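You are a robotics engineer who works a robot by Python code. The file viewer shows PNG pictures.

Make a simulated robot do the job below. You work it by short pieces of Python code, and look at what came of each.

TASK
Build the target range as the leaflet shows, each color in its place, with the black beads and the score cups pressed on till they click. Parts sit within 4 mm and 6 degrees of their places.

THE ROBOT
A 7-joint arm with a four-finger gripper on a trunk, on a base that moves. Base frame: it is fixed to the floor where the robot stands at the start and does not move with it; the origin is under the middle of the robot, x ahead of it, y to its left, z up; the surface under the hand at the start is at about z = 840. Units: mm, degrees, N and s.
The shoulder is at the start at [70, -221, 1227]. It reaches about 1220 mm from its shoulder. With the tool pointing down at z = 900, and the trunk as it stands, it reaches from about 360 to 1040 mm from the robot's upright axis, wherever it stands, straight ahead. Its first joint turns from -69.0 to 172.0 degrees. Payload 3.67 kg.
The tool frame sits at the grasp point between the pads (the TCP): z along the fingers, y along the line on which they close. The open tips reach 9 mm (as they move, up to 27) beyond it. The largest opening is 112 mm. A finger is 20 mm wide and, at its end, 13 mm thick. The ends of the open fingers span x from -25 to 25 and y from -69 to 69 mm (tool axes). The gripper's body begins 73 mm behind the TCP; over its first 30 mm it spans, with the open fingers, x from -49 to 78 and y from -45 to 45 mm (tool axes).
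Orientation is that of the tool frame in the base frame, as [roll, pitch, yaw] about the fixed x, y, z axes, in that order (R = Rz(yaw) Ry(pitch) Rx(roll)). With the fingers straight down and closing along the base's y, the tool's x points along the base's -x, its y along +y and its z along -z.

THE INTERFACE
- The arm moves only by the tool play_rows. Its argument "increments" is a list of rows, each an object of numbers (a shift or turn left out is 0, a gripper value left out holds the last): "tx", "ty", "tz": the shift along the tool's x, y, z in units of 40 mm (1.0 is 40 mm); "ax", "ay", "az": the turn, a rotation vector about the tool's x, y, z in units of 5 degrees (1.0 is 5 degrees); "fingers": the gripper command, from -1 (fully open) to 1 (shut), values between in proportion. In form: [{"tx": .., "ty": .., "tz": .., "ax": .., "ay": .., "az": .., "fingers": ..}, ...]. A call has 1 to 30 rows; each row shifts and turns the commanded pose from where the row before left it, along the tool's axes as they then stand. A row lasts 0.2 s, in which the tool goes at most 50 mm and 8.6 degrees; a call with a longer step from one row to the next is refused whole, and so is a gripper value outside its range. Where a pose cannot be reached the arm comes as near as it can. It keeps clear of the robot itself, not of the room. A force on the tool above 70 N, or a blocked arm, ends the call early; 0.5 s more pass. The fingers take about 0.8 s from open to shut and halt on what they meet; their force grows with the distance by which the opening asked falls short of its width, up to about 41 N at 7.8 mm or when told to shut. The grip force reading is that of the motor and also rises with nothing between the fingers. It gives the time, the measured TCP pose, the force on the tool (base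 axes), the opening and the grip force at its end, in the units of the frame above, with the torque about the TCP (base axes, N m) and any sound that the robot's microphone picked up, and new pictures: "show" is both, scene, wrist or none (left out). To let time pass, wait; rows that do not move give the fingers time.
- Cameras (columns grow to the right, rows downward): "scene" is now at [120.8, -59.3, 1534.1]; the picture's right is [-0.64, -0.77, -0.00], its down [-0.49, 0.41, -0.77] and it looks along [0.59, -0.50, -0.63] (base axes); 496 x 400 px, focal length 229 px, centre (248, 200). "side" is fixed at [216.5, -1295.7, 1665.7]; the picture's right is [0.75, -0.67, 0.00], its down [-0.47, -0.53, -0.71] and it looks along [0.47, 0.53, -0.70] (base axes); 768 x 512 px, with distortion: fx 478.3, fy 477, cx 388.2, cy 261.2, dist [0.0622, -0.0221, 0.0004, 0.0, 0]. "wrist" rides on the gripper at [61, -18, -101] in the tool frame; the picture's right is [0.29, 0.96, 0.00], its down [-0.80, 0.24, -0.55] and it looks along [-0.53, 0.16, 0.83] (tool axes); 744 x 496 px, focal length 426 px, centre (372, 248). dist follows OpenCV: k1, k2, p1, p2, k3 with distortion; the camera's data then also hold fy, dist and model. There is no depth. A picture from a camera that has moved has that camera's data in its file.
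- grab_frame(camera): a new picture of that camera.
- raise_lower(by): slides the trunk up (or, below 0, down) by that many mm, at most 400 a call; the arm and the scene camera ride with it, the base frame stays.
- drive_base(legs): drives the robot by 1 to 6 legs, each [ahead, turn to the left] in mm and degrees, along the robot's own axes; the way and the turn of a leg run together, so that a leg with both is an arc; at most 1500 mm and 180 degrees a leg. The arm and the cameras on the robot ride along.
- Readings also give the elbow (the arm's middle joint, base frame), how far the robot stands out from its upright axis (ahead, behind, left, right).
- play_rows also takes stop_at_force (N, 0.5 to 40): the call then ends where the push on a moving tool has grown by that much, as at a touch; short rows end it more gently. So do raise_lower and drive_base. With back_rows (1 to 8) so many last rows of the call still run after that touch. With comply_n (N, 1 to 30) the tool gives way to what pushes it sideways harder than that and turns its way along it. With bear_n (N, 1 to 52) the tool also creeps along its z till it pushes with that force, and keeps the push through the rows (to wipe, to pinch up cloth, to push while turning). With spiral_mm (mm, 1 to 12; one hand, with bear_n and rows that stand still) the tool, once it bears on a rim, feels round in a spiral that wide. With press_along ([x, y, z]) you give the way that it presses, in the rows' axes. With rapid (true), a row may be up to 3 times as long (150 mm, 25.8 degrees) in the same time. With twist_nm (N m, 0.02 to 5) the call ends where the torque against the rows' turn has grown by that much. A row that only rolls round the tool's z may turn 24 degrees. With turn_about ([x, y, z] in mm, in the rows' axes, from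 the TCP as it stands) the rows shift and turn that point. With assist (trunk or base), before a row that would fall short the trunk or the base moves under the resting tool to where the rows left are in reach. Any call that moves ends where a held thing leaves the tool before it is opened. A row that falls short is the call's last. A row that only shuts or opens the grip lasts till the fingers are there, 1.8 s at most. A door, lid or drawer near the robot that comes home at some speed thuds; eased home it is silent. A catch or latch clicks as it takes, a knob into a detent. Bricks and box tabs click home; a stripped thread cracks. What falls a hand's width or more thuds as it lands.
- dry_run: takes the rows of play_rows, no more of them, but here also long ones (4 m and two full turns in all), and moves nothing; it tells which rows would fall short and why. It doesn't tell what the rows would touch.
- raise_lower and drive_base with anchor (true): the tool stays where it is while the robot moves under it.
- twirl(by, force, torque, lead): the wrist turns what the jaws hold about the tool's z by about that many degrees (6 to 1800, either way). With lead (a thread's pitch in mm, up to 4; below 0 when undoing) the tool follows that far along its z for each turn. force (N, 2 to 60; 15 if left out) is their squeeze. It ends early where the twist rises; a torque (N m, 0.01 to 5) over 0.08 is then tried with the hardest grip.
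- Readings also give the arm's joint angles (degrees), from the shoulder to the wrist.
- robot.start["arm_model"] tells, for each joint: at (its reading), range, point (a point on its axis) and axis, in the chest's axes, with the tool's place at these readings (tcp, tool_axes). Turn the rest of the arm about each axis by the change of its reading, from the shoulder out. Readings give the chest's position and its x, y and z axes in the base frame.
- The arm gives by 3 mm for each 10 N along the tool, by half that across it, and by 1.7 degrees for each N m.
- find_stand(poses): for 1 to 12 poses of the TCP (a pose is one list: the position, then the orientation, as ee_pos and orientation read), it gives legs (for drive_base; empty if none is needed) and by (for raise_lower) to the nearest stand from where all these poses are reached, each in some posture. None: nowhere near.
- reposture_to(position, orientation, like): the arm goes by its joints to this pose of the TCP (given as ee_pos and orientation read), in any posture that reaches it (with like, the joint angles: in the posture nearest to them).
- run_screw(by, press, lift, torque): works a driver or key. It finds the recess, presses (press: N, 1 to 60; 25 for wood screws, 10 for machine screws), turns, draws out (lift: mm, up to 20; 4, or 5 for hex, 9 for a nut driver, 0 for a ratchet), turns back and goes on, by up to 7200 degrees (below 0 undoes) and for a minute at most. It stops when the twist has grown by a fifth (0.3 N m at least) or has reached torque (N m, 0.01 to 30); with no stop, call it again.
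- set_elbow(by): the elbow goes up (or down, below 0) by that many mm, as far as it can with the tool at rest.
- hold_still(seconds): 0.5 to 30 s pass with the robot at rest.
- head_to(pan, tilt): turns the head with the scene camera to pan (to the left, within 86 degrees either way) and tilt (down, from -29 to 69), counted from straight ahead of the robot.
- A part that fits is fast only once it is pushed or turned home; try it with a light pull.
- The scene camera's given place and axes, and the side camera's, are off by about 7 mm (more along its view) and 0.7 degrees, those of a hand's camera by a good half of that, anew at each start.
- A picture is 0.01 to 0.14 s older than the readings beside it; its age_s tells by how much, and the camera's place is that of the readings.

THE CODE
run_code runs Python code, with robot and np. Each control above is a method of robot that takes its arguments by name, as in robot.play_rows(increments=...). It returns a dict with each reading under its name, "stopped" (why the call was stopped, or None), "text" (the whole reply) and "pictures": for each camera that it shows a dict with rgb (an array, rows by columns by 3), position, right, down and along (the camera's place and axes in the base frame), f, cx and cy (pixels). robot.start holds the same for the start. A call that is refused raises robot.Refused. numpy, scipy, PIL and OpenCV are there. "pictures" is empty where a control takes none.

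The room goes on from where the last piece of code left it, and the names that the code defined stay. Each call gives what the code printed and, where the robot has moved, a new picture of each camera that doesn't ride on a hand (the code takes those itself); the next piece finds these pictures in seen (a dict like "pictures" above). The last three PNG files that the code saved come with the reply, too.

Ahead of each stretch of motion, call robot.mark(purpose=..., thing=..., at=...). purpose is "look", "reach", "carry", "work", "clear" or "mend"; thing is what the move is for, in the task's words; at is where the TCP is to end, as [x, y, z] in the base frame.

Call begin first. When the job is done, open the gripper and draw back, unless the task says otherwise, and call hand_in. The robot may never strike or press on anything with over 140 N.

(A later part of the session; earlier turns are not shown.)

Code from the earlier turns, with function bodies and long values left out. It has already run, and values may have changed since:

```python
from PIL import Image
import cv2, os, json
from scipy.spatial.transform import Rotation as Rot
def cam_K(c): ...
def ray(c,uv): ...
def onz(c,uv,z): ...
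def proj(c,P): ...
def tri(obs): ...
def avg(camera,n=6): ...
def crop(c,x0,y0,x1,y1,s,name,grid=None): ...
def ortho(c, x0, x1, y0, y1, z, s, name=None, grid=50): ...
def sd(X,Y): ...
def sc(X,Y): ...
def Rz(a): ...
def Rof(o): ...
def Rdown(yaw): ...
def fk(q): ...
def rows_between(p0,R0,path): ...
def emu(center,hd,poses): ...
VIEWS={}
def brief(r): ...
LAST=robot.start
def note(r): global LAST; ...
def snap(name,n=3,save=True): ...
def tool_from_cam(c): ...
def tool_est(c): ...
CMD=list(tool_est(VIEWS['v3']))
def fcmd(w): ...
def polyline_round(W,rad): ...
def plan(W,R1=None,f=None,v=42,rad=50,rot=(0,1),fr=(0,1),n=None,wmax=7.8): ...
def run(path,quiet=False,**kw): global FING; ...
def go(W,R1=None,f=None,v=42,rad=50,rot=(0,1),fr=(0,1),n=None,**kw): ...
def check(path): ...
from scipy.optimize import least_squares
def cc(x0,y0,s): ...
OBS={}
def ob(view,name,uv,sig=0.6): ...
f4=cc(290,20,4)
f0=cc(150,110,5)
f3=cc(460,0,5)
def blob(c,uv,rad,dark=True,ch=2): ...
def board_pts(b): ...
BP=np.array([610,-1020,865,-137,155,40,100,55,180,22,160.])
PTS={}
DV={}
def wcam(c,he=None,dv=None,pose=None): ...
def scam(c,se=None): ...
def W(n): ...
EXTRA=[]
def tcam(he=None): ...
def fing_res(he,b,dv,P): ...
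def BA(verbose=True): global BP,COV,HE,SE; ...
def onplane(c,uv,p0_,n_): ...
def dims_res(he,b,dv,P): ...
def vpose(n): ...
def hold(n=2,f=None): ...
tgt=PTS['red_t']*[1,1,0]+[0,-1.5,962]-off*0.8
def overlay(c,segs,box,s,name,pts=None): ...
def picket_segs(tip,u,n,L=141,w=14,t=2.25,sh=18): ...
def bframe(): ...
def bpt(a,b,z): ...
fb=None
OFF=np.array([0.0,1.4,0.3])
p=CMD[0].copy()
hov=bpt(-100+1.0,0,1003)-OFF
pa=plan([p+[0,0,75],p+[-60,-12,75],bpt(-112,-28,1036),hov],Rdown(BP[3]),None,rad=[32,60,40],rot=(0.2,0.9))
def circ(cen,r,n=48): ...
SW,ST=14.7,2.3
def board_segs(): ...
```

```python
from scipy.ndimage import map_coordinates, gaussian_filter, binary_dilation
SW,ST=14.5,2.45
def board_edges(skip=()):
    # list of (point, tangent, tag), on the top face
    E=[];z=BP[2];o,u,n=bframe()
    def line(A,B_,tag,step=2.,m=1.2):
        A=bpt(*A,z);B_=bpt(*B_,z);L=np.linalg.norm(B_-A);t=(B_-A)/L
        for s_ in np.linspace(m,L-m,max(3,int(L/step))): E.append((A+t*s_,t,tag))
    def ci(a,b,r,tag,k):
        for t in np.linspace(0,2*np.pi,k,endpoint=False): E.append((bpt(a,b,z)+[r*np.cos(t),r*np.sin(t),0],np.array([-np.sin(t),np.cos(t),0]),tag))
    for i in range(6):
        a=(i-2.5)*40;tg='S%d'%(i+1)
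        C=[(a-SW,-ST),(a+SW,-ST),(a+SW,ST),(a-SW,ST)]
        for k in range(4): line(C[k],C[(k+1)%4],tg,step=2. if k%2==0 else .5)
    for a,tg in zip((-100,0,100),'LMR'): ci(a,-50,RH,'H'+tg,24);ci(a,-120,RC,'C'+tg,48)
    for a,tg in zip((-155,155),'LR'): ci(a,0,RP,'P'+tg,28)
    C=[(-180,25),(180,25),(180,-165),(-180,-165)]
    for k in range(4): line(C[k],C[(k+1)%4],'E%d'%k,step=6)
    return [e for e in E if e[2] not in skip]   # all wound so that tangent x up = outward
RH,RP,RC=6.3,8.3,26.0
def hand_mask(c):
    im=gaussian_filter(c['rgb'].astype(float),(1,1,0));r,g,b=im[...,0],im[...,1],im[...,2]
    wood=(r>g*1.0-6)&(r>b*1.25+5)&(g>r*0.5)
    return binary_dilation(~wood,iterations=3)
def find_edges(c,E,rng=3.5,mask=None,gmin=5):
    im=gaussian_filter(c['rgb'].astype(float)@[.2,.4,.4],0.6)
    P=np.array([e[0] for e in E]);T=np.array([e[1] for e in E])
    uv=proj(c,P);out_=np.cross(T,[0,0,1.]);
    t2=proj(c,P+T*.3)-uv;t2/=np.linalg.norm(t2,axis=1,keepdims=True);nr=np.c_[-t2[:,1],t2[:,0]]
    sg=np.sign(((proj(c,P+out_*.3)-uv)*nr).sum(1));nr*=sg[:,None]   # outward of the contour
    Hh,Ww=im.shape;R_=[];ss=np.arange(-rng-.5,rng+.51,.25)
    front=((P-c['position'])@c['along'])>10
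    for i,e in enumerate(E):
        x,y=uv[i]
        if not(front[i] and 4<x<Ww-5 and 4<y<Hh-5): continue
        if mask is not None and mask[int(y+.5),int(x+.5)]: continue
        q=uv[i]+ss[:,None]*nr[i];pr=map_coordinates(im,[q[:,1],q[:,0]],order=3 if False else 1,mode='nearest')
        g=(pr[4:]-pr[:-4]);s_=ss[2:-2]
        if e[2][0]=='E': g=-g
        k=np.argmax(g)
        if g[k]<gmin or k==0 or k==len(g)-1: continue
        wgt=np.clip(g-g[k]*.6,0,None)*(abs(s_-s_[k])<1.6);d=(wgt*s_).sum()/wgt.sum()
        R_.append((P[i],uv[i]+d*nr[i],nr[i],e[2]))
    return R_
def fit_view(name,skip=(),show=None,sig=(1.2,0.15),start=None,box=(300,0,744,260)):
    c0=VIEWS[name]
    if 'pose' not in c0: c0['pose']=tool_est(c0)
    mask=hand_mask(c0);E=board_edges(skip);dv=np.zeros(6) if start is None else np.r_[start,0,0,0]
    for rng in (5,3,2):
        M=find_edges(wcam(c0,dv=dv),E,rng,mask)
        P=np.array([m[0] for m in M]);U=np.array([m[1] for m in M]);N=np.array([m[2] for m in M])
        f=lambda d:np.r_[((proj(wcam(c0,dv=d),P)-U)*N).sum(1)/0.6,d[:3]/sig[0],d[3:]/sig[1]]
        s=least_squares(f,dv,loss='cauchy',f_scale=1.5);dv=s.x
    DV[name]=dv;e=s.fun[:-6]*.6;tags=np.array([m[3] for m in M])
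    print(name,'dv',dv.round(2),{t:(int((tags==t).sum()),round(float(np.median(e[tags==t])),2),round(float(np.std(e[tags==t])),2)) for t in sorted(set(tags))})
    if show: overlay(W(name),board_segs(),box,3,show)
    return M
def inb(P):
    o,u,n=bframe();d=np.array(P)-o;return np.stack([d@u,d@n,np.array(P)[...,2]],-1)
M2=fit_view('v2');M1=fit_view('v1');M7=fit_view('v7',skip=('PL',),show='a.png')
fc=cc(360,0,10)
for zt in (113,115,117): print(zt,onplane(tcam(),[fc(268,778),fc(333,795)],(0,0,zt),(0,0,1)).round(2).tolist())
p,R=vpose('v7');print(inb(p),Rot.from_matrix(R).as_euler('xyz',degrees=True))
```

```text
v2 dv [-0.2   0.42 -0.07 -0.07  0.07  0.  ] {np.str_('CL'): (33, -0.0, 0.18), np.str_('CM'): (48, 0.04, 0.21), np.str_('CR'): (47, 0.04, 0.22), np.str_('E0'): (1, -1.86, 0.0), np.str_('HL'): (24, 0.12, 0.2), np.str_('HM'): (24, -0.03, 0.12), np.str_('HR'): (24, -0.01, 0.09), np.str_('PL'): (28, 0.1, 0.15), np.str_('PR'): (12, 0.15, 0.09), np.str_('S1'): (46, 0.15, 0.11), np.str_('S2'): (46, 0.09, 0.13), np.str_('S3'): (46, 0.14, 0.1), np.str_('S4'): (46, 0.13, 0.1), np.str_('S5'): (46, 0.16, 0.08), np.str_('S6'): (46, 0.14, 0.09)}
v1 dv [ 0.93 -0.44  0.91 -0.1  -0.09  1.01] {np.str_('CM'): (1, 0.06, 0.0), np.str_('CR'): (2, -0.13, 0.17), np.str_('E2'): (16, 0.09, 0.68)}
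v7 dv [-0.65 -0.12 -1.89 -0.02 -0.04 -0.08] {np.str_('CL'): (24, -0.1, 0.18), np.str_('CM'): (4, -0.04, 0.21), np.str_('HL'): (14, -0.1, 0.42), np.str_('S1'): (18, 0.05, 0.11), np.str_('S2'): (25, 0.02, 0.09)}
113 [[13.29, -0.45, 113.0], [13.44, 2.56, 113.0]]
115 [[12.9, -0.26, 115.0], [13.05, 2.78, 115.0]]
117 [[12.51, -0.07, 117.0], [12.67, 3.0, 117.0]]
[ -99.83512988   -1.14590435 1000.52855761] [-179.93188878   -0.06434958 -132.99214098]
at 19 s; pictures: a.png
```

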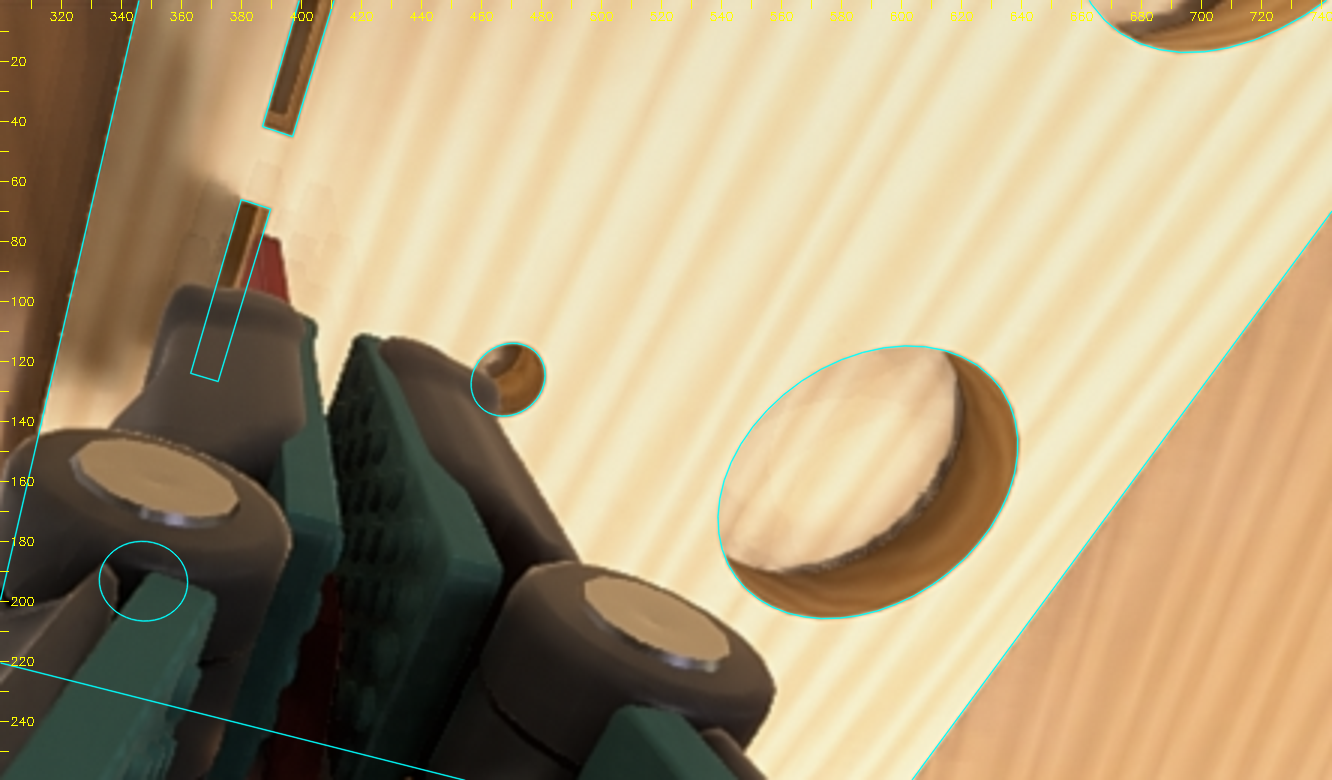

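```python
def hand_mask(c):
    im=gaussian_filter(c['rgb'].astype(float),(1,1,0));r,g,b=im[...,0],im[...,1],im[...,2]
    wood=((r>g*1.0-6)&(r>b*1.3+6)&(g>r*0.5))|((r>170)&(r>b+12)&(g>r*.6))
    return binary_dilation(~wood,iterations=3)
DV['v1']=np.zeros(6)
o,u,n=bframe()
go([CMD[0]+0.84*u+2.41*n+[0,0,-10]],n=2)
snap('v8');M8=fit_view('v8',skip=('PL',),start=[-.6,0,-1.5])
p,R=vpose('v8');print(inb(p),Rot.from_matrix(R).as_euler('xyz',degrees=True))
overlay(W('v8'),board_segs(),(360,0,430,120),10,'c.png')
s8=avg('side',6);crop(s8,425,300,470,380,12,'a.png',10)
```

```text
{'time': 19.6, 'ee_pos': [674.9, -956.6, 993.0], 'orientation': [-179.9, -0.2, -132.9], 'force': [0.1, 0.4, -0.9], 'moment': [0.02, 0.02, 0.0], 'grip_width': 4.0, 'gripper_force': 38.1, 'joint angles': [158.8, 44.3, -21.4, 106.7, -45.3, -42.1, -59.5]} stopped: None
    ["joints allow a turn about the tool's z of: [320.0, -120.0]"]
   meas-cmd [-0.2  2.6  0.3] [-0.21  0.06  0.11]
v8 dv [-0.54 -0.11 -1.84 -0.03 -0.05 -0.13] {np.str_('CL'): (48, -0.05, 0.19), np.str_('CM'): (9, 0.14, 0.24), np.str_('HL'): (19, 0.01, 0.4), np.str_('S1'): (11, 0.13, 0.18), np.str_('S2'): (28, 0.06, 0.07)}
[-98.3725146    1.65302061 991.53430112] [-179.86699448   -0.10528556 -133.06409179]
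at 20 s; pictures: scene, side, v8.png, c.png, a.png
```

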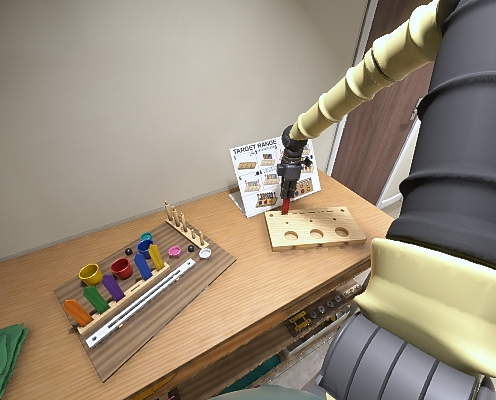

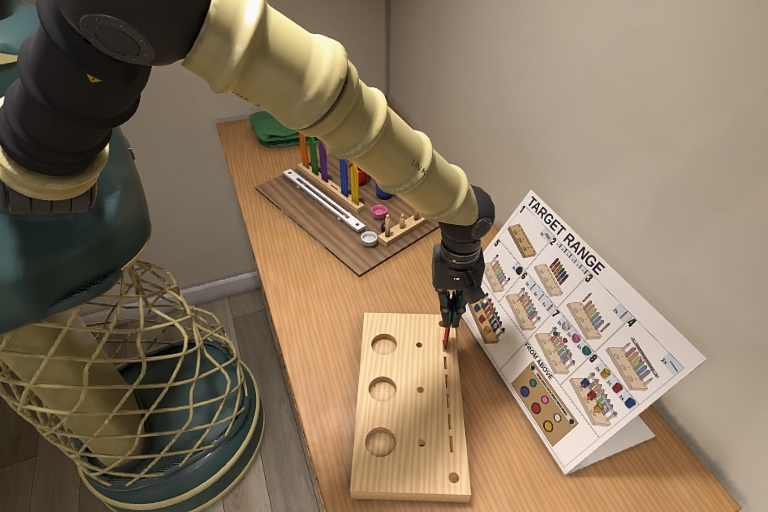

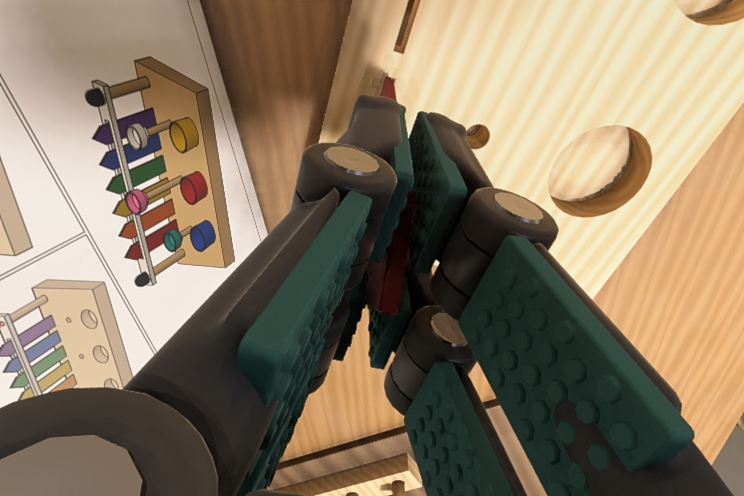

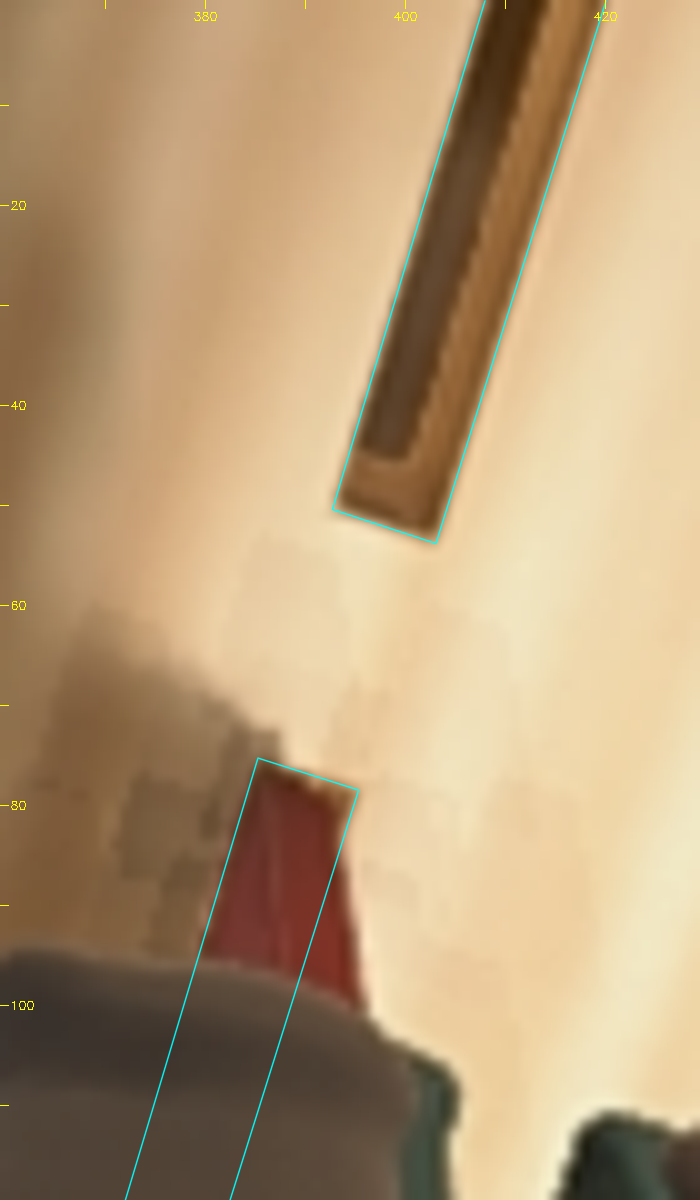

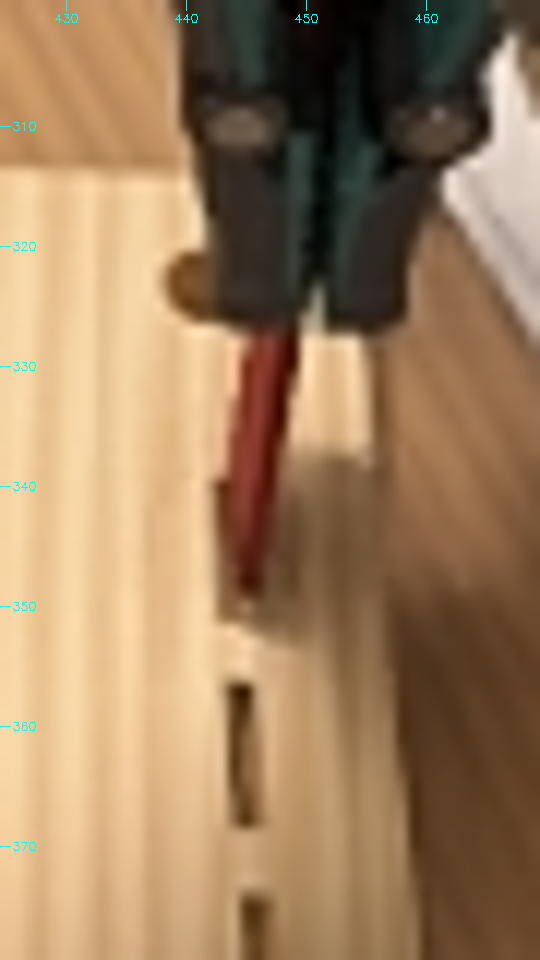

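```python
c=W('v8')
print('slot floor',inb(onplane(c,[fc(405,460)],bpt(0,-2.5,0),n)).round(1),inb(onplane(c,[fc(405,460)],bpt(-74.5,0,0),u)).round(1))
foot_t=np.array([-1.0,1.26,115])
def err_to(name,pt_tool,a,b):
    p,R=vpose(name);q=inb(p+R@pt_tool);return np.array([a-q[0],b-q[1]]),q[2]-BP[2]
e,h=err_to('v8',foot_t,-100,0);print(e,h)
p=CMD[0]+e[0]*u+e[1]*n
robot.mark(purpose='carry',thing='red picket',at=(p+[0,0,-25]).round(1).tolist())
r=run([(p+[0,0,-dz],CMD[1],None) for dz in (2,5,8,12,16,20,23,26,29)],stop_at_force=5)
snap('v9')
```

```text
slot floor [[-74.6  -2.5 847.1]] [[-74.5  -2.4 848.2]]
[-0.83784299 -0.66075446] 4.955893493759731
{'time': 22.1, 'ee_pos': [674.6, -955.1, 965.3], 'orientation': [-179.8, 0.1, -133.0], 'force': [0.2, -0.4, -0.8], 'moment': [-0.02, -0.06, 0.0], 'grip_width': 4.0, 'gripper_force': 38.1, 'joint angles': [156.1, 44.9, -21.0, 106.8, -46.0, -39.5, -58.9]} stopped: stopped in row 9: the force on the tool changed by as much as was asked; the commanded pose now lies on the row's line, as far along as the tool got
    ["joints allow a turn about the tool's z of: [320.0, -130.0]", "stopped in row 9: the force on the tool changed by as much as was asked; the commanded pose now lies on the row's line, as far along as the tool got"]
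   meas-cmd [-0.6  3.1  1.6] [-0.06 -0.21  0.01]
at 22 s; pictures: scene, side, v9.png
```

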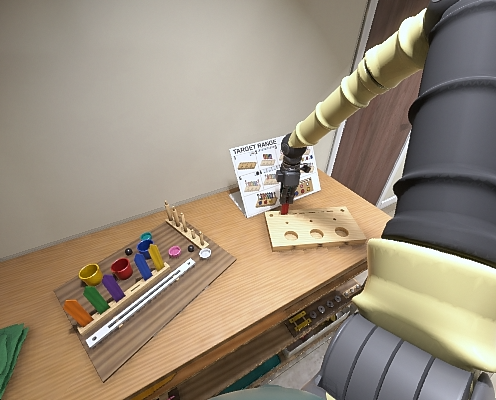

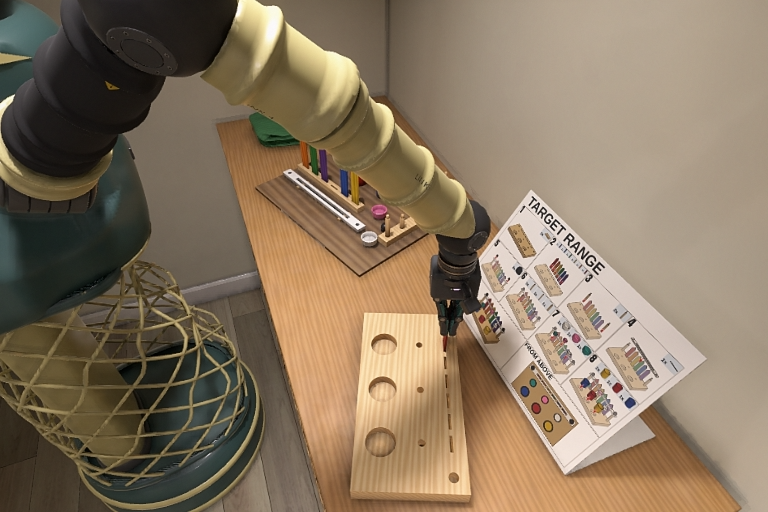

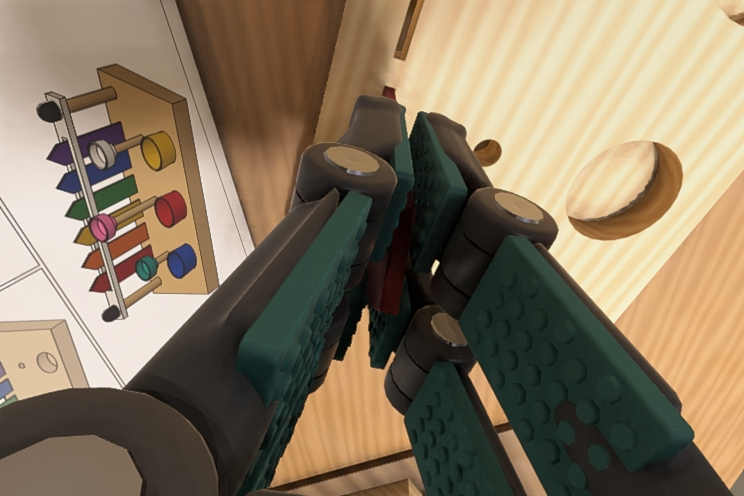

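```python
CMD[0][2]=tool_est(VIEWS['v9'])[0][2]
M9=fit_view('v9',skip=('PL','S1'),start=[-.6,0,-1.5])
EDG={}
def add_edges(name,M,k=1.0):
    EDG[name]=(inb([m[0] for m in M])[:,:2],np.array([m[1] for m in M]),np.array([m[2] for m in M]),k)
    OBS[(name,'dummy_'+name)]=(np.zeros(2),1)
def edge_res(he,b,dv,P):
    th=np.radians(b[3]);u_=np.array([np.cos(th),np.sin(th),0]);n_=np.array([-u_[1],u_[0],0]);out=[]
    for v,(AB,U,N,k) in EDG.items():
        X=b[:3]+AB[:,:1]*u_+AB[:,1:]*n_
        out.append(((proj(wcam(VIEWS[v],he,dv[v]),X)-U)*N).sum(1)/k)
    return np.concatenate(out)
for nme,M in (('v2',M2),('v7',M7),('v8',M8),('v9',M9)): add_edges(nme,M)
EXTRA[:]=[fing_res,dims_res,edge_res]
BA(2)
for v in ('v7','v8','v9'): print(v,inb(vpose(v)[0]))
print('cmd',inb(CMD[0]))
```

```text
v9 dv [-1.28 -0.04 -0.36 -0.02 -0.04 -0.03] {np.str_('CL'): (47, -0.01, 0.19), np.str_('CM'): (4, 0.2, 0.36), np.str_('HL'): (20, 0.02, 0.36), np.str_('S2'): (28, 0.0, 0.07)}
cost 37.2 n 946
HE [-8.85 -1.21 13.44 -0.11 -0.2   0.08] +- [0.28 0.27 0.34 0.08 0.09 0.09]
SE [-2.09 -3.26  0.69 -0.29 -0.34  0.24]
BP [  607.27 -1027.9    872.79  -132.94   154.98    40.     100.01    50.     179.98    24.93   164.91] +- [0.4  0.33 0.5  0.09 0.09 0.03 0.09 0.09 0.2  0.26 0.22]
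v0 [-0.04 -0.   -0.12  0.02 -0.01 -0.  ] {}
v1 [ 0.2  -0.12  0.24 -0.05 -0.05  0.09] {'CBL': [-0.8, 0.6]}
v2 [ 0.38  0.51  0.93 -0.06  0.04  0.07] {}
v3 [ 0.05  0.12  0.14  0.03 -0.01 -0.01] {}
v4 [ 0.02 -0.14  0.08 -0.02  0.03 -0.01] {}
v5 [ 0.02  0.08 -0.02  0.   -0.01  0.01] {}
side [0.] {}
blu_t [ 841.9 -419.7  986.9]
grn_s [ 840.5 -295.1  969.3]
grn_t [ 840.4 -281.2  987.2]
org_s [ 840.1 -249.1  969.5]
org_t [ 839.9 -235.6  987.9]
pur_s [ 840.6 -341.1  969.4]
pur_t [ 841.  -327.3  987.8]
railL [ 783.  -230.5  864.1]
railLb [ 795.7 -213.6  864.5]
railLf [ 769.6 -214.2  864.4]
red_s [ 841.1 -387.2  969.3]
red_t [ 841.2 -373.   986.8]
slotLb [ 787.7 -266.9  864.2]
slotLf [ 779.2 -266.9  863.8]
trayBL [1041.2 -198.9  844.9]
yel_t [ 842.2 -466.1  988.3]
v7 [ -99.7301826    -1.13326369 1001.96958742]
v8 [-98.29917186   1.68297891 992.87522159]
v9 [-99.43695997  -0.0220178  965.94248434]
cmd [-97.35101612   2.24899576 965.26960907]
at 22 s; pictures: none, as the robot has not moved
```

```python
o,u,n=bframe()
OFFB=np.array([-2.1,-1.7]);OFFT=np.array([0.0,1.5,0.2]);OFFZ=0.3
UP=np.array([0,0,1.])
def bcmd(a,b,z): return bpt(a-OFFB[0],b-OFFB[1],z-OFFZ)
def grip(f,k=1): return run([(CMD[0].copy(),CMD[1],f)]*k,quiet=True)
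def fetch_picket(key,label,prev):
    y=PTS[key][1]-1.2
    tgt=np.array([838.6-0.007*(y+373),y,961.5])-OFFT
    robot.mark(purpose='clear',thing=prev,at=(CMD[0]+UP*70).round(1).tolist())
    grip(fcmd(24))
    robot.mark(purpose='reach',thing=label,at=tgt.round(1).tolist())
    p=CMD[0].copy()
    pa=plan([p*[1,1,0]+UP*1048,tgt*[1,1,0]+UP*1048,tgt],Rdown(-89.6),None,rad=[28,28],rot=(0.15,0.85),v=45)
    print(len(pa),check(pa))
    r=run(pa)
    return r
r=fetch_picket('org_t','orange picket','red picket');snap('p2a')
overlay(W('p2a'),picket_segs(PTS['org_t'],(0.008,-1,0),(1,0.008,0),t=2),(300,0,540,460),2,'a.png')
```

```text
23 every row is in reach
{'time': 28.2, 'ee_pos': [838.7, -236.2, 961.6], 'orientation': [-180.0, 0.3, -89.8], 'force': [0.7, 1.0, 0.0], 'moment': [0.03, -0.02, -0.02], 'grip_width': 23.7, 'gripper_force': 0.1, 'joint angles': [134.7, -6.3, 32.4, 109.2, -34.9, -33.2, -40.5]} stopped: None
    ["joints allow a turn about the tool's z of: [50.0, -160.0]"]
   meas-cmd [1.1 2.1 0.3] [ 0.3  0.  -0.2]
at 28 s; pictures: scene, side, p2a.png, a.png
```

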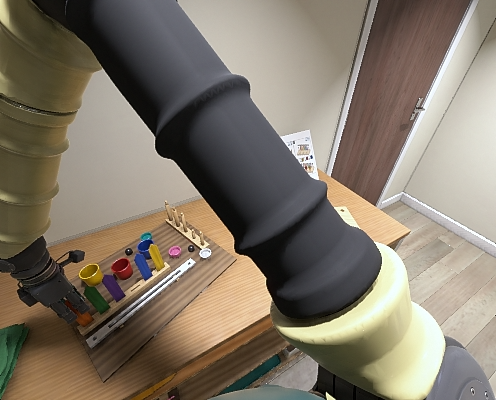

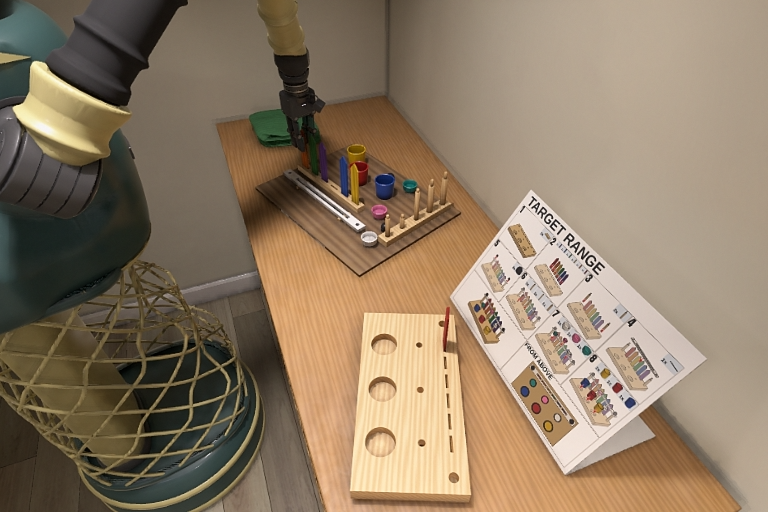

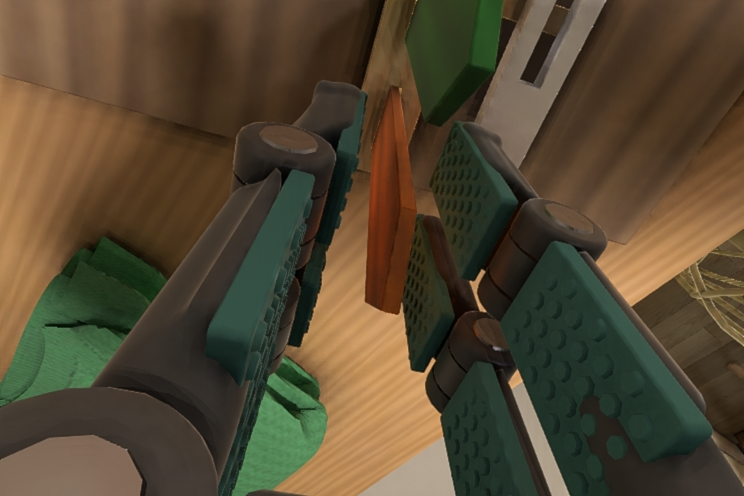

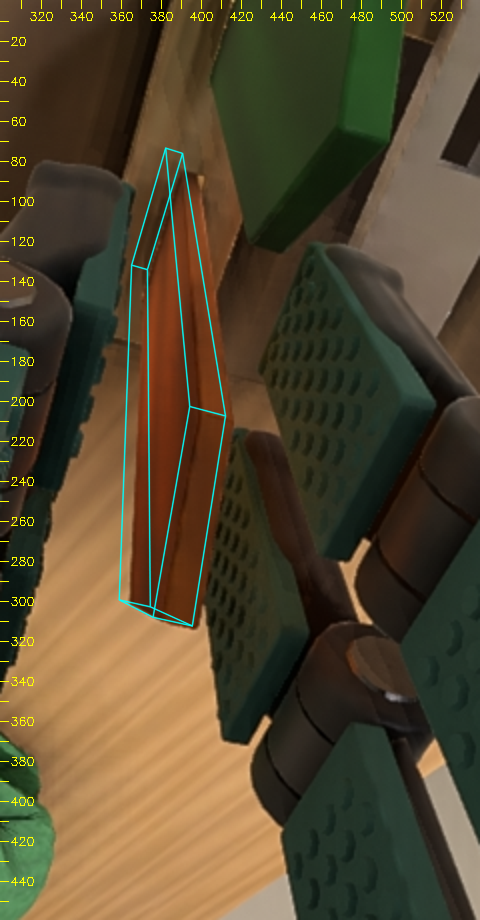

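```python
def foot_px(c,box=(378,68,404,90)):
    # near bottom corner of the held picket
    return None
def carry_picket(i,label,ease=0.0):
    a=(i-3.5)*40
    run([(CMD[0]+[ease,0,0],CMD[1],1.0)] if ease else [(CMD[0].copy(),CMD[1],1.0)],quiet=True)
    if ease: run([(CMD[0].copy(),CMD[1],1.0)],quiet=True)
    print('grip',LAST['grip_width'],LAST['gripper_force'],LAST['force'],LAST['moment'])
    assert 2.5<LAST['grip_width']<5.5 and LAST['gripper_force']>20
    p=CMD[0].copy()
    hov=bcmd(a+1.0,0.9,BP[2]+115+5.5)
    robot.mark(purpose='carry',thing=label,at=(hov-UP*29).round(1).tolist())
    pa=plan([p+[0,0,75],p+[-62,-12,75],bcmd(a-8,-62,1036),hov*[1,1,0]+UP*1030+u*1.5,hov],Rdown(BP[3]),None,rad=[30,60,45,20],rot=(0.2,0.85),v=45)
    Q=inb(np.array([q[0] for q in pa]));print(len(pa),check(pa),Q[-6:].round(1).tolist())
    run(pa);nm='p%db'%i;snap(nm,save=False)
    M=fit_view(nm,skip=('PL',)+tuple('S%d'%k for k in range(1,i+1)))
    overlay(W(nm),board_segs(),(360,30,430,110),10,'c.png')
    Image.fromarray(VIEWS[nm]['rgb']).save('w.png')
    print('tool in board',inb(vpose(nm)[0]).round(2),'cmd',inb(CMD[0]).round(2))
carry_picket(2,'orange picket',ease=-1.1)
```

```text
grip 4.0 37.8 [0.6, 0.5, 0.4] [0.01, -0.04, -0.01]
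24 every row is in reach [[-121.1, -91.3, 1035.8], [-84.3, -68.0, 1035.5], [-61.3, -32.0, 1033.1], [-56.1, 0.2, 1021.7], [-56.6, 2.6, 1000.2], [-56.9, 2.6, 993.0]]
{'time': 35.1, 'ee_pos': [646.4, -985.7, 994.5], 'orientation': [179.8, 0.3, -132.9], 'force': [-0.1, -1.0, -0.2], 'moment': [-0.01, -0.01, 0.01], 'grip_width': 4.0, 'gripper_force': 38.2, 'joint angles': [158.3, 40.3, -28.4, 105.9, -34.1, -38.7, -71.7]} stopped: None
    ["joints allow a turn about the tool's z of: [320.0, -120.0]"]
   meas-cmd [-1.5  2.3  1.5] [ 0.36 -0.06  0.04]
p2b dv [-0.14  0.44  0.33  0.04 -0.06 -0.01] {np.str_('CL'): (25, 0.05, 0.17), np.str_('CM'): (36, -0.14, 0.21), np.str_('E3'): (1, 0.92, 0.0), np.str_('HM'): (11, -0.24, 0.15), np.str_('S3'): (27, 0.06, 0.07)}
tool in board [-57.95   0.21 994.34] cmd [-56.9    2.6  992.99]
at 35 s; pictures: scene, side, c.png, w.png
```

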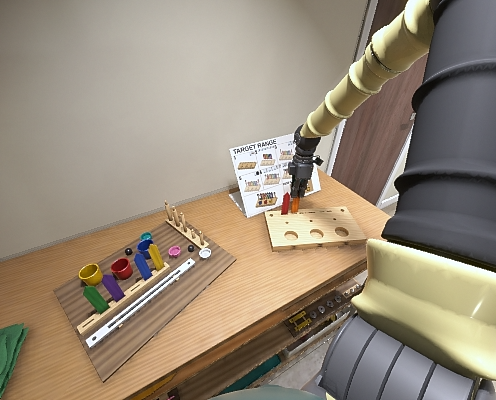

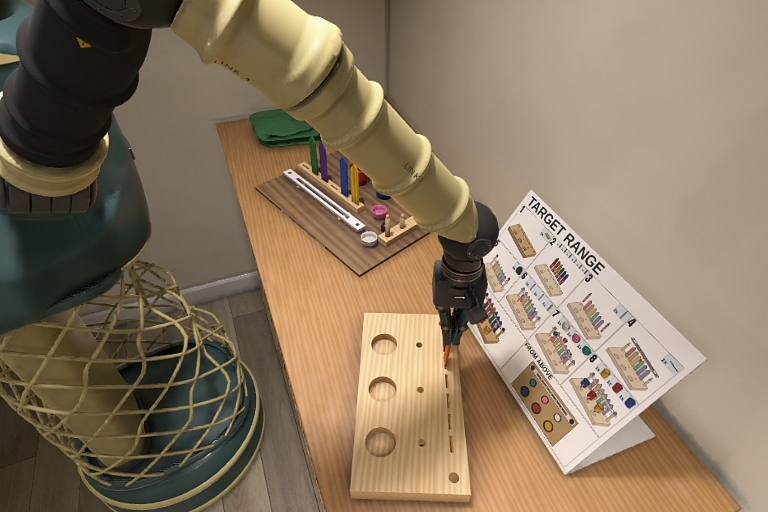

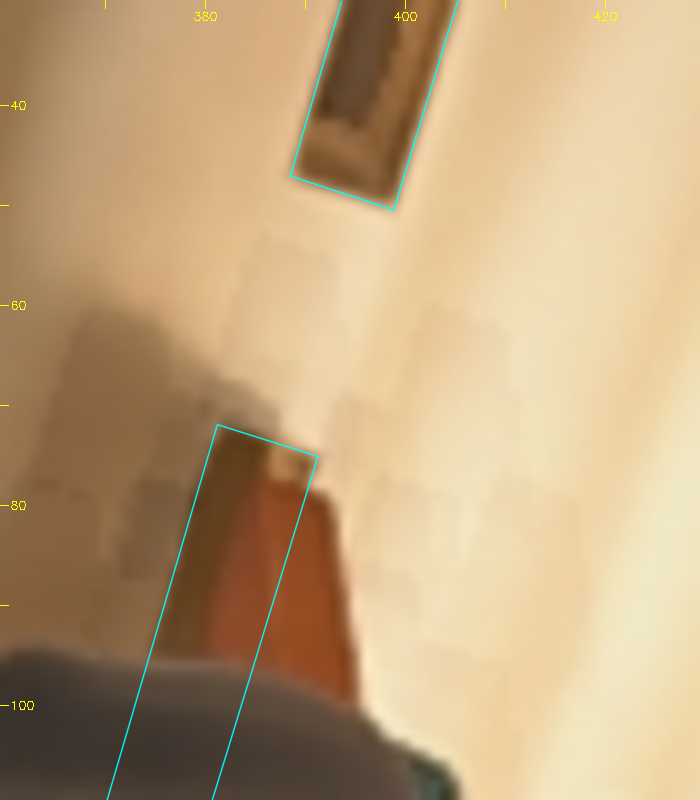

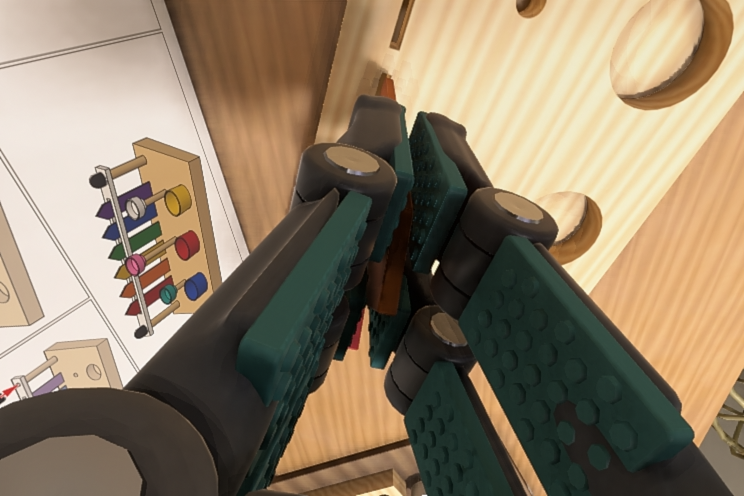

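```python
fq=cc(360,30,10)
def insert_picket(i,label,fl,fr_):
    nm='p%db'%i;a=(i-3.5)*40
    ft=onplane(tcam(),[fq(*fl),fq(*fr_)],(0,0,116),(0,0,1)).mean(0)-[14,0,0]
    e,h=err_to(nm,ft,a,0);print('foot',ft.round(2),'err',e.round(2),'h',round(h,1))
    p=CMD[0]+e[0]*u+e[1]*n
    robot.mark(purpose='carry',thing=label,at=(p+[0,0,-h-24]).round(1).tolist())
    dzs=[h*.35,h*.7,h+1,h+5,h+10,h+15,h+20,h+23,h+25.5]
    z0=CMD[0][2]
    r=run([(p+[0,0,-dz],CMD[1],None) for dz in dzs],stop_at_force=5)
    c=snap('p%dc'%i,save=False)
    if r['stopped']: CMD[0][2]=tool_est(c)[0][2]-OFFZ
    fit_view('p%dc'%i,skip=('PL',)+tuple('S%d'%k for k in range(1,i+1)))
    q=inb(vpose('p%dc'%i)[0]);print('tool in board',q.round(2),'cmd',inb(CMD[0]).round(2),'depth',round(BP[2]-(q[2]-116),1))
    return BP[2]-(q[2]-116)
d=insert_picket(2,'orange picket',(262,478),(330,495))
```

```text
foot [ -1.34   1.15 116.  ] err [-0.03  1.32] h 5.6
{'time': 36.8, 'ee_pos': [647.6, -986.4, 984.4], 'orientation': [179.8, 0.3, -132.9], 'force': [0.3, 1.6, 1.3], 'moment': [0.12, 0.0, 0.05], 'grip_width': 4.0, 'gripper_force': 38.2, 'joint angles': [157.2, 40.9, -28.0, 105.5, -34.1, -38.0, -71.7]} stopped: stopped in row 6: the force on the tool changed by as much as was asked; the commanded pose now lies on the row's line, as far along as the tool got
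    ["joints allow a turn about the tool's z of: [320.0, -120.0]", "stopped in row 6: the force on the tool changed by as much as was asked; the commanded pose now lies on the row's line, as far along as the tool got"]
   meas-cmd [-1.3  2.5 22.5] [ 0.36 -0.06  0.04]
p2c dv [ 0.01 -0.17  0.03  0.04 -0.06 -0.05] {np.str_('CL'): (25, -0.02, 0.22), np.str_('CM'): (29, -0.06, 0.21), np.str_('HM'): (12, -0.19, 0.2), np.str_('S3'): (28, 0.04, 0.07)}
tool in board [-58.23   1.87 984.34] cmd [-56.93   3.92 984.01] depth 4.5
at 37 s; pictures: scene, side
```

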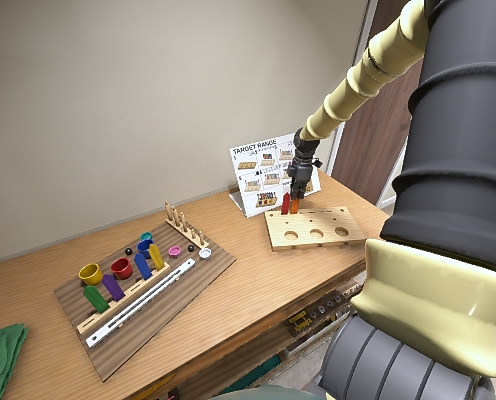

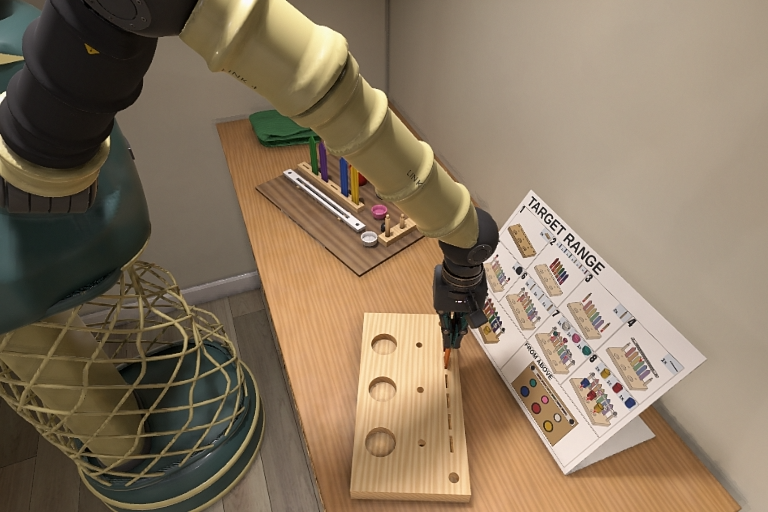

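```python
def panel(names,box,s,name,ov=True):
    ims=[]
    for nm in names:
        overlay(W(nm),board_segs() if ov else [],box,s,'_t.png');ims.append(np.array(Image.open('_t.png')))
    os.remove('_t.png');Image.fromarray(np.hstack(ims)).save(name)
panel(['v8','v9','p2b','p2c'],(372,60,408,110),12,'a.png',ov=False)
for nm in ['v8','v9','p2b','p2c']: print(nm,Rot.from_matrix(vpose(nm)[1]).as_euler('xyz',degrees=True).round(2))
```

```text
v8 [-179.88   -0.11 -132.99]
v9 [-179.87    0.07 -132.98]
p2b [ 179.81    0.33 -133.04]
p2c [ 179.84    0.44 -133.02]
at 37 s; pictures: a.png
```

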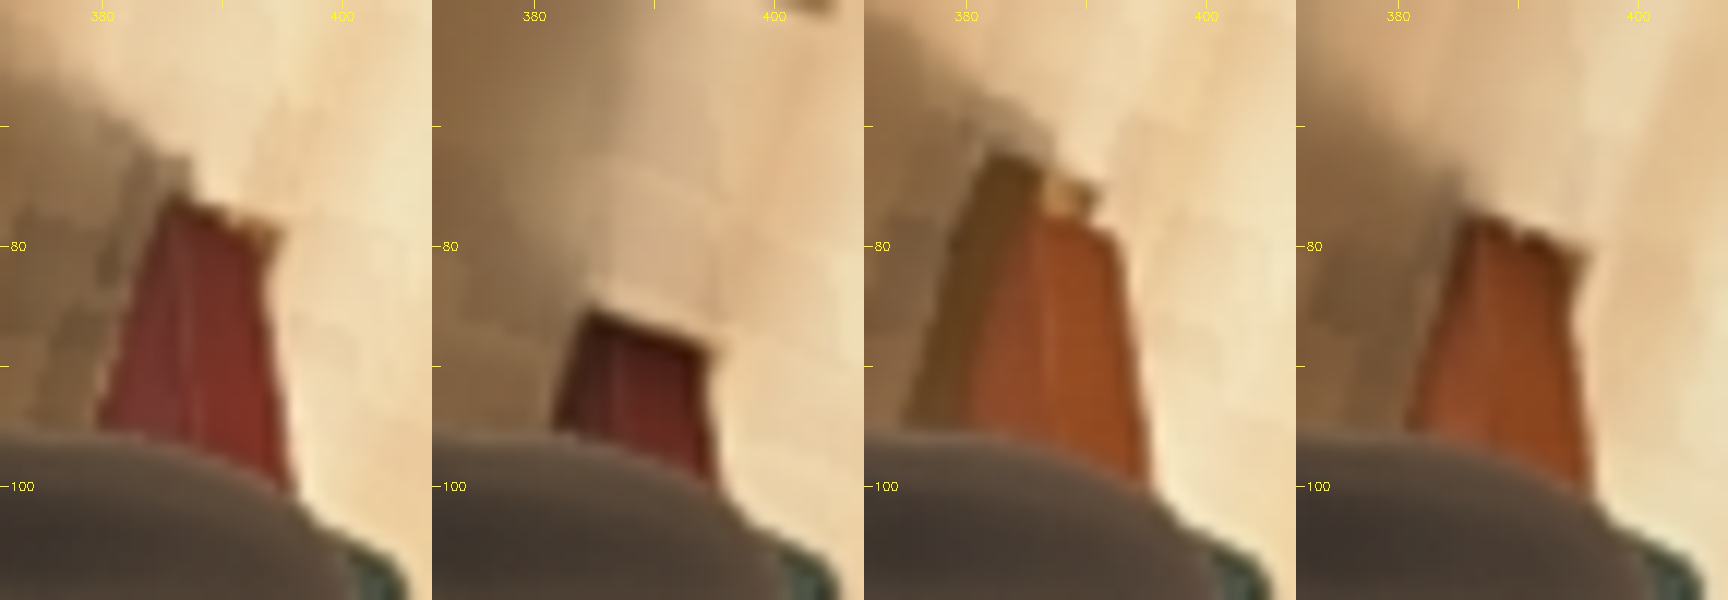

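```python
def finish_picket(i,du,dn,depth,F=7):
    p=CMD[0]+du*u+dn*n;rem=24-depth
    dzs=[0.5]+list(np.arange(3,rem-2,4.5))+[rem-1,rem+2]
    r=run([(p+[0,0,-dz],CMD[1],None) for dz in dzs],stop_at_force=F)
    c=snap('p%dc'%i,save=False)
    if r['stopped']: CMD[0][2]=tool_est(c)[0][2]-OFFZ
    fit_view('p%dc'%i,skip=('PL',)+tuple('S%d'%k for k in range(1,i+1)))
    q=inb(vpose('p%dc'%i)[0]);print('tool in board',q.round(2),'cmd',inb(CMD[0]).round(2),'depth',round(BP[2]-(q[2]-116),1))
    return BP[2]-(q[2]-116)
d=finish_picket(2,-0.6,-0.6,4.5)
```

```text
{'time': 39.1, 'ee_pos': [647.4, -985.5, 965.7], 'orientation': [179.9, 0.0, -132.9], 'force': [-0.2, 0.9, 1.8], 'moment': [0.07, 0.02, 0.0], 'grip_width': 4.0, 'gripper_force': 37.9, 'joint angles': [155.2, 41.1, -27.6, 105.6, -34.6, -36.1, -71.2]} stopped: stopped in row 7: the force on the tool changed by as much as was asked; the commanded pose now lies on the row's line, as far along as the tool got
    ["joints allow a turn about the tool's z of: [320.0, -120.0]", "stopped in row 7: the force on the tool changed by as much as was asked; the commanded pose now lies on the row's line, as far along as the tool got"]
   meas-cmd [-1.5  2.5  3.2] [0.07 0.07 0.04]
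p2c dv [ 0.22 -0.16  0.45 -0.01  0.01 -0.03] {np.str_('CL'): (24, 0.03, 0.23), np.str_('CM'): (25, -0.11, 0.26), np.str_('E0'): (1, -1.41, 0.0), np.str_('HM'): (13, -0.2, 0.25), np.str_('S3'): (29, 0.04, 0.08)}
tool in board [-58.88   1.49 966.31] cmd [-57.53   3.32 965.56] depth 22.5
at 39 s; pictures: scene, side
```

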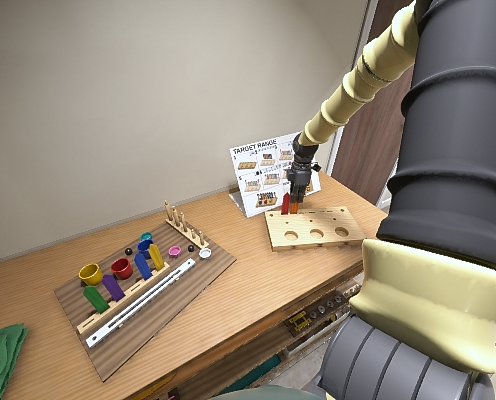

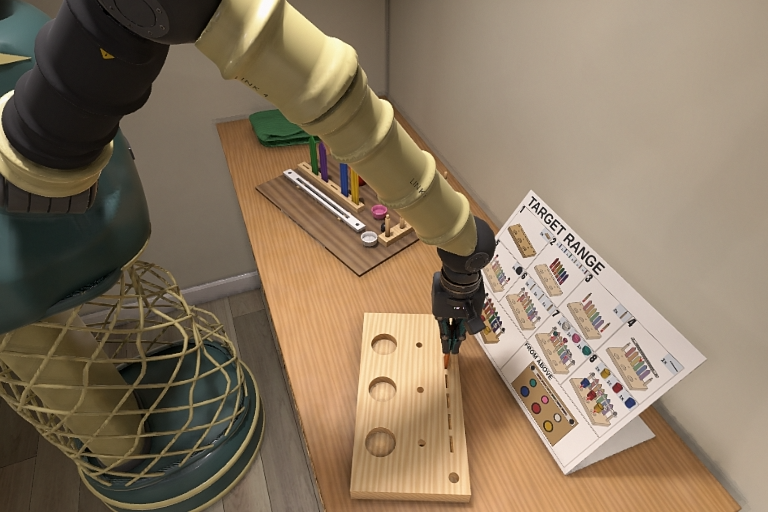

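```python
OFFT=np.array([1.0,1.8,0.2]);OFFB=np.array([-1.4,-2.0]);OFFZ=0.6
fetch_picket('yel_t','yellow picket','orange picket');c=snap('p3a',save=False)
print(tool_est(c)[0]-CMD[0]);crop(c,300,0,540,340,2,'a.png',20)
carry_picket(3,'yellow picket')
```

```text
19 every row is in reach
{'time': 43.9, 'ee_pos': [838.7, -463.8, 963.6], 'orientation': [-179.9, 0.1, -89.5], 'force': [-0.9, 0.8, 0.0], 'moment': [-0.03, 0.01, 0.04], 'grip_width': 24.3, 'gripper_force': 0.0, 'joint angles': [138.5, 6.1, 14.7, 115.2, -31.0, -28.4, -63.9]} stopped: None
    ["joints allow a turn about the tool's z of: [130.0, -140.0]"]
   meas-cmd [0.4 5.3 2.3] [ 0.1 -0.1  0.1]
[0.93607794 4.97226843 2.23464046]
grip 4.1 38.7 [-1.3, -0.7, -0.4] [-0.01, 0.12, 0.03]
20 every row is in reach [[-85.1, -82.6, 1035.5], [-46.1, -64.7, 1035.2], [-21.8, -30.6, 1032.9], [-16.8, 0.8, 1021.1], [-17.3, 2.9, 999.9], [-17.6, 2.9, 992.7]]
{'time': 48.9, 'ee_pos': [620.9, -1017.9, 990.8], 'orientation': [179.9, 0.1, -132.9], 'force': [-0.2, 0.6, 0.2], 'moment': [-0.03, 0.03, -0.02], 'grip_width': 4.1, 'gripper_force': 38.3, 'joint angles': [157.5, 38.9, -33.2, 104.4, -27.2, -37.2, -80.7]} stopped: None
    ["joints allow a turn about the tool's z of: [330.0, -110.0]"]
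   meas-cmd [-0.5 -0.9 -1.9] [0.14 0.01 0.04]
p3b dv [ 0.16  1.09  0.67 -0.01 -0.01 -0.01] {np.str_('CL'): (7, 0.29, 0.66), np.str_('CM'): (48, -0.09, 0.18), np.str_('HM'): (24, -0.07, 0.09), np.str_('S4'): (28, -0.05, 0.11)}
tool in board [-18.35   2.57 991.39] cmd [-17.6    2.9  992.69]
at 49 s; pictures: scene, side, a.png, c.png, w.png
```

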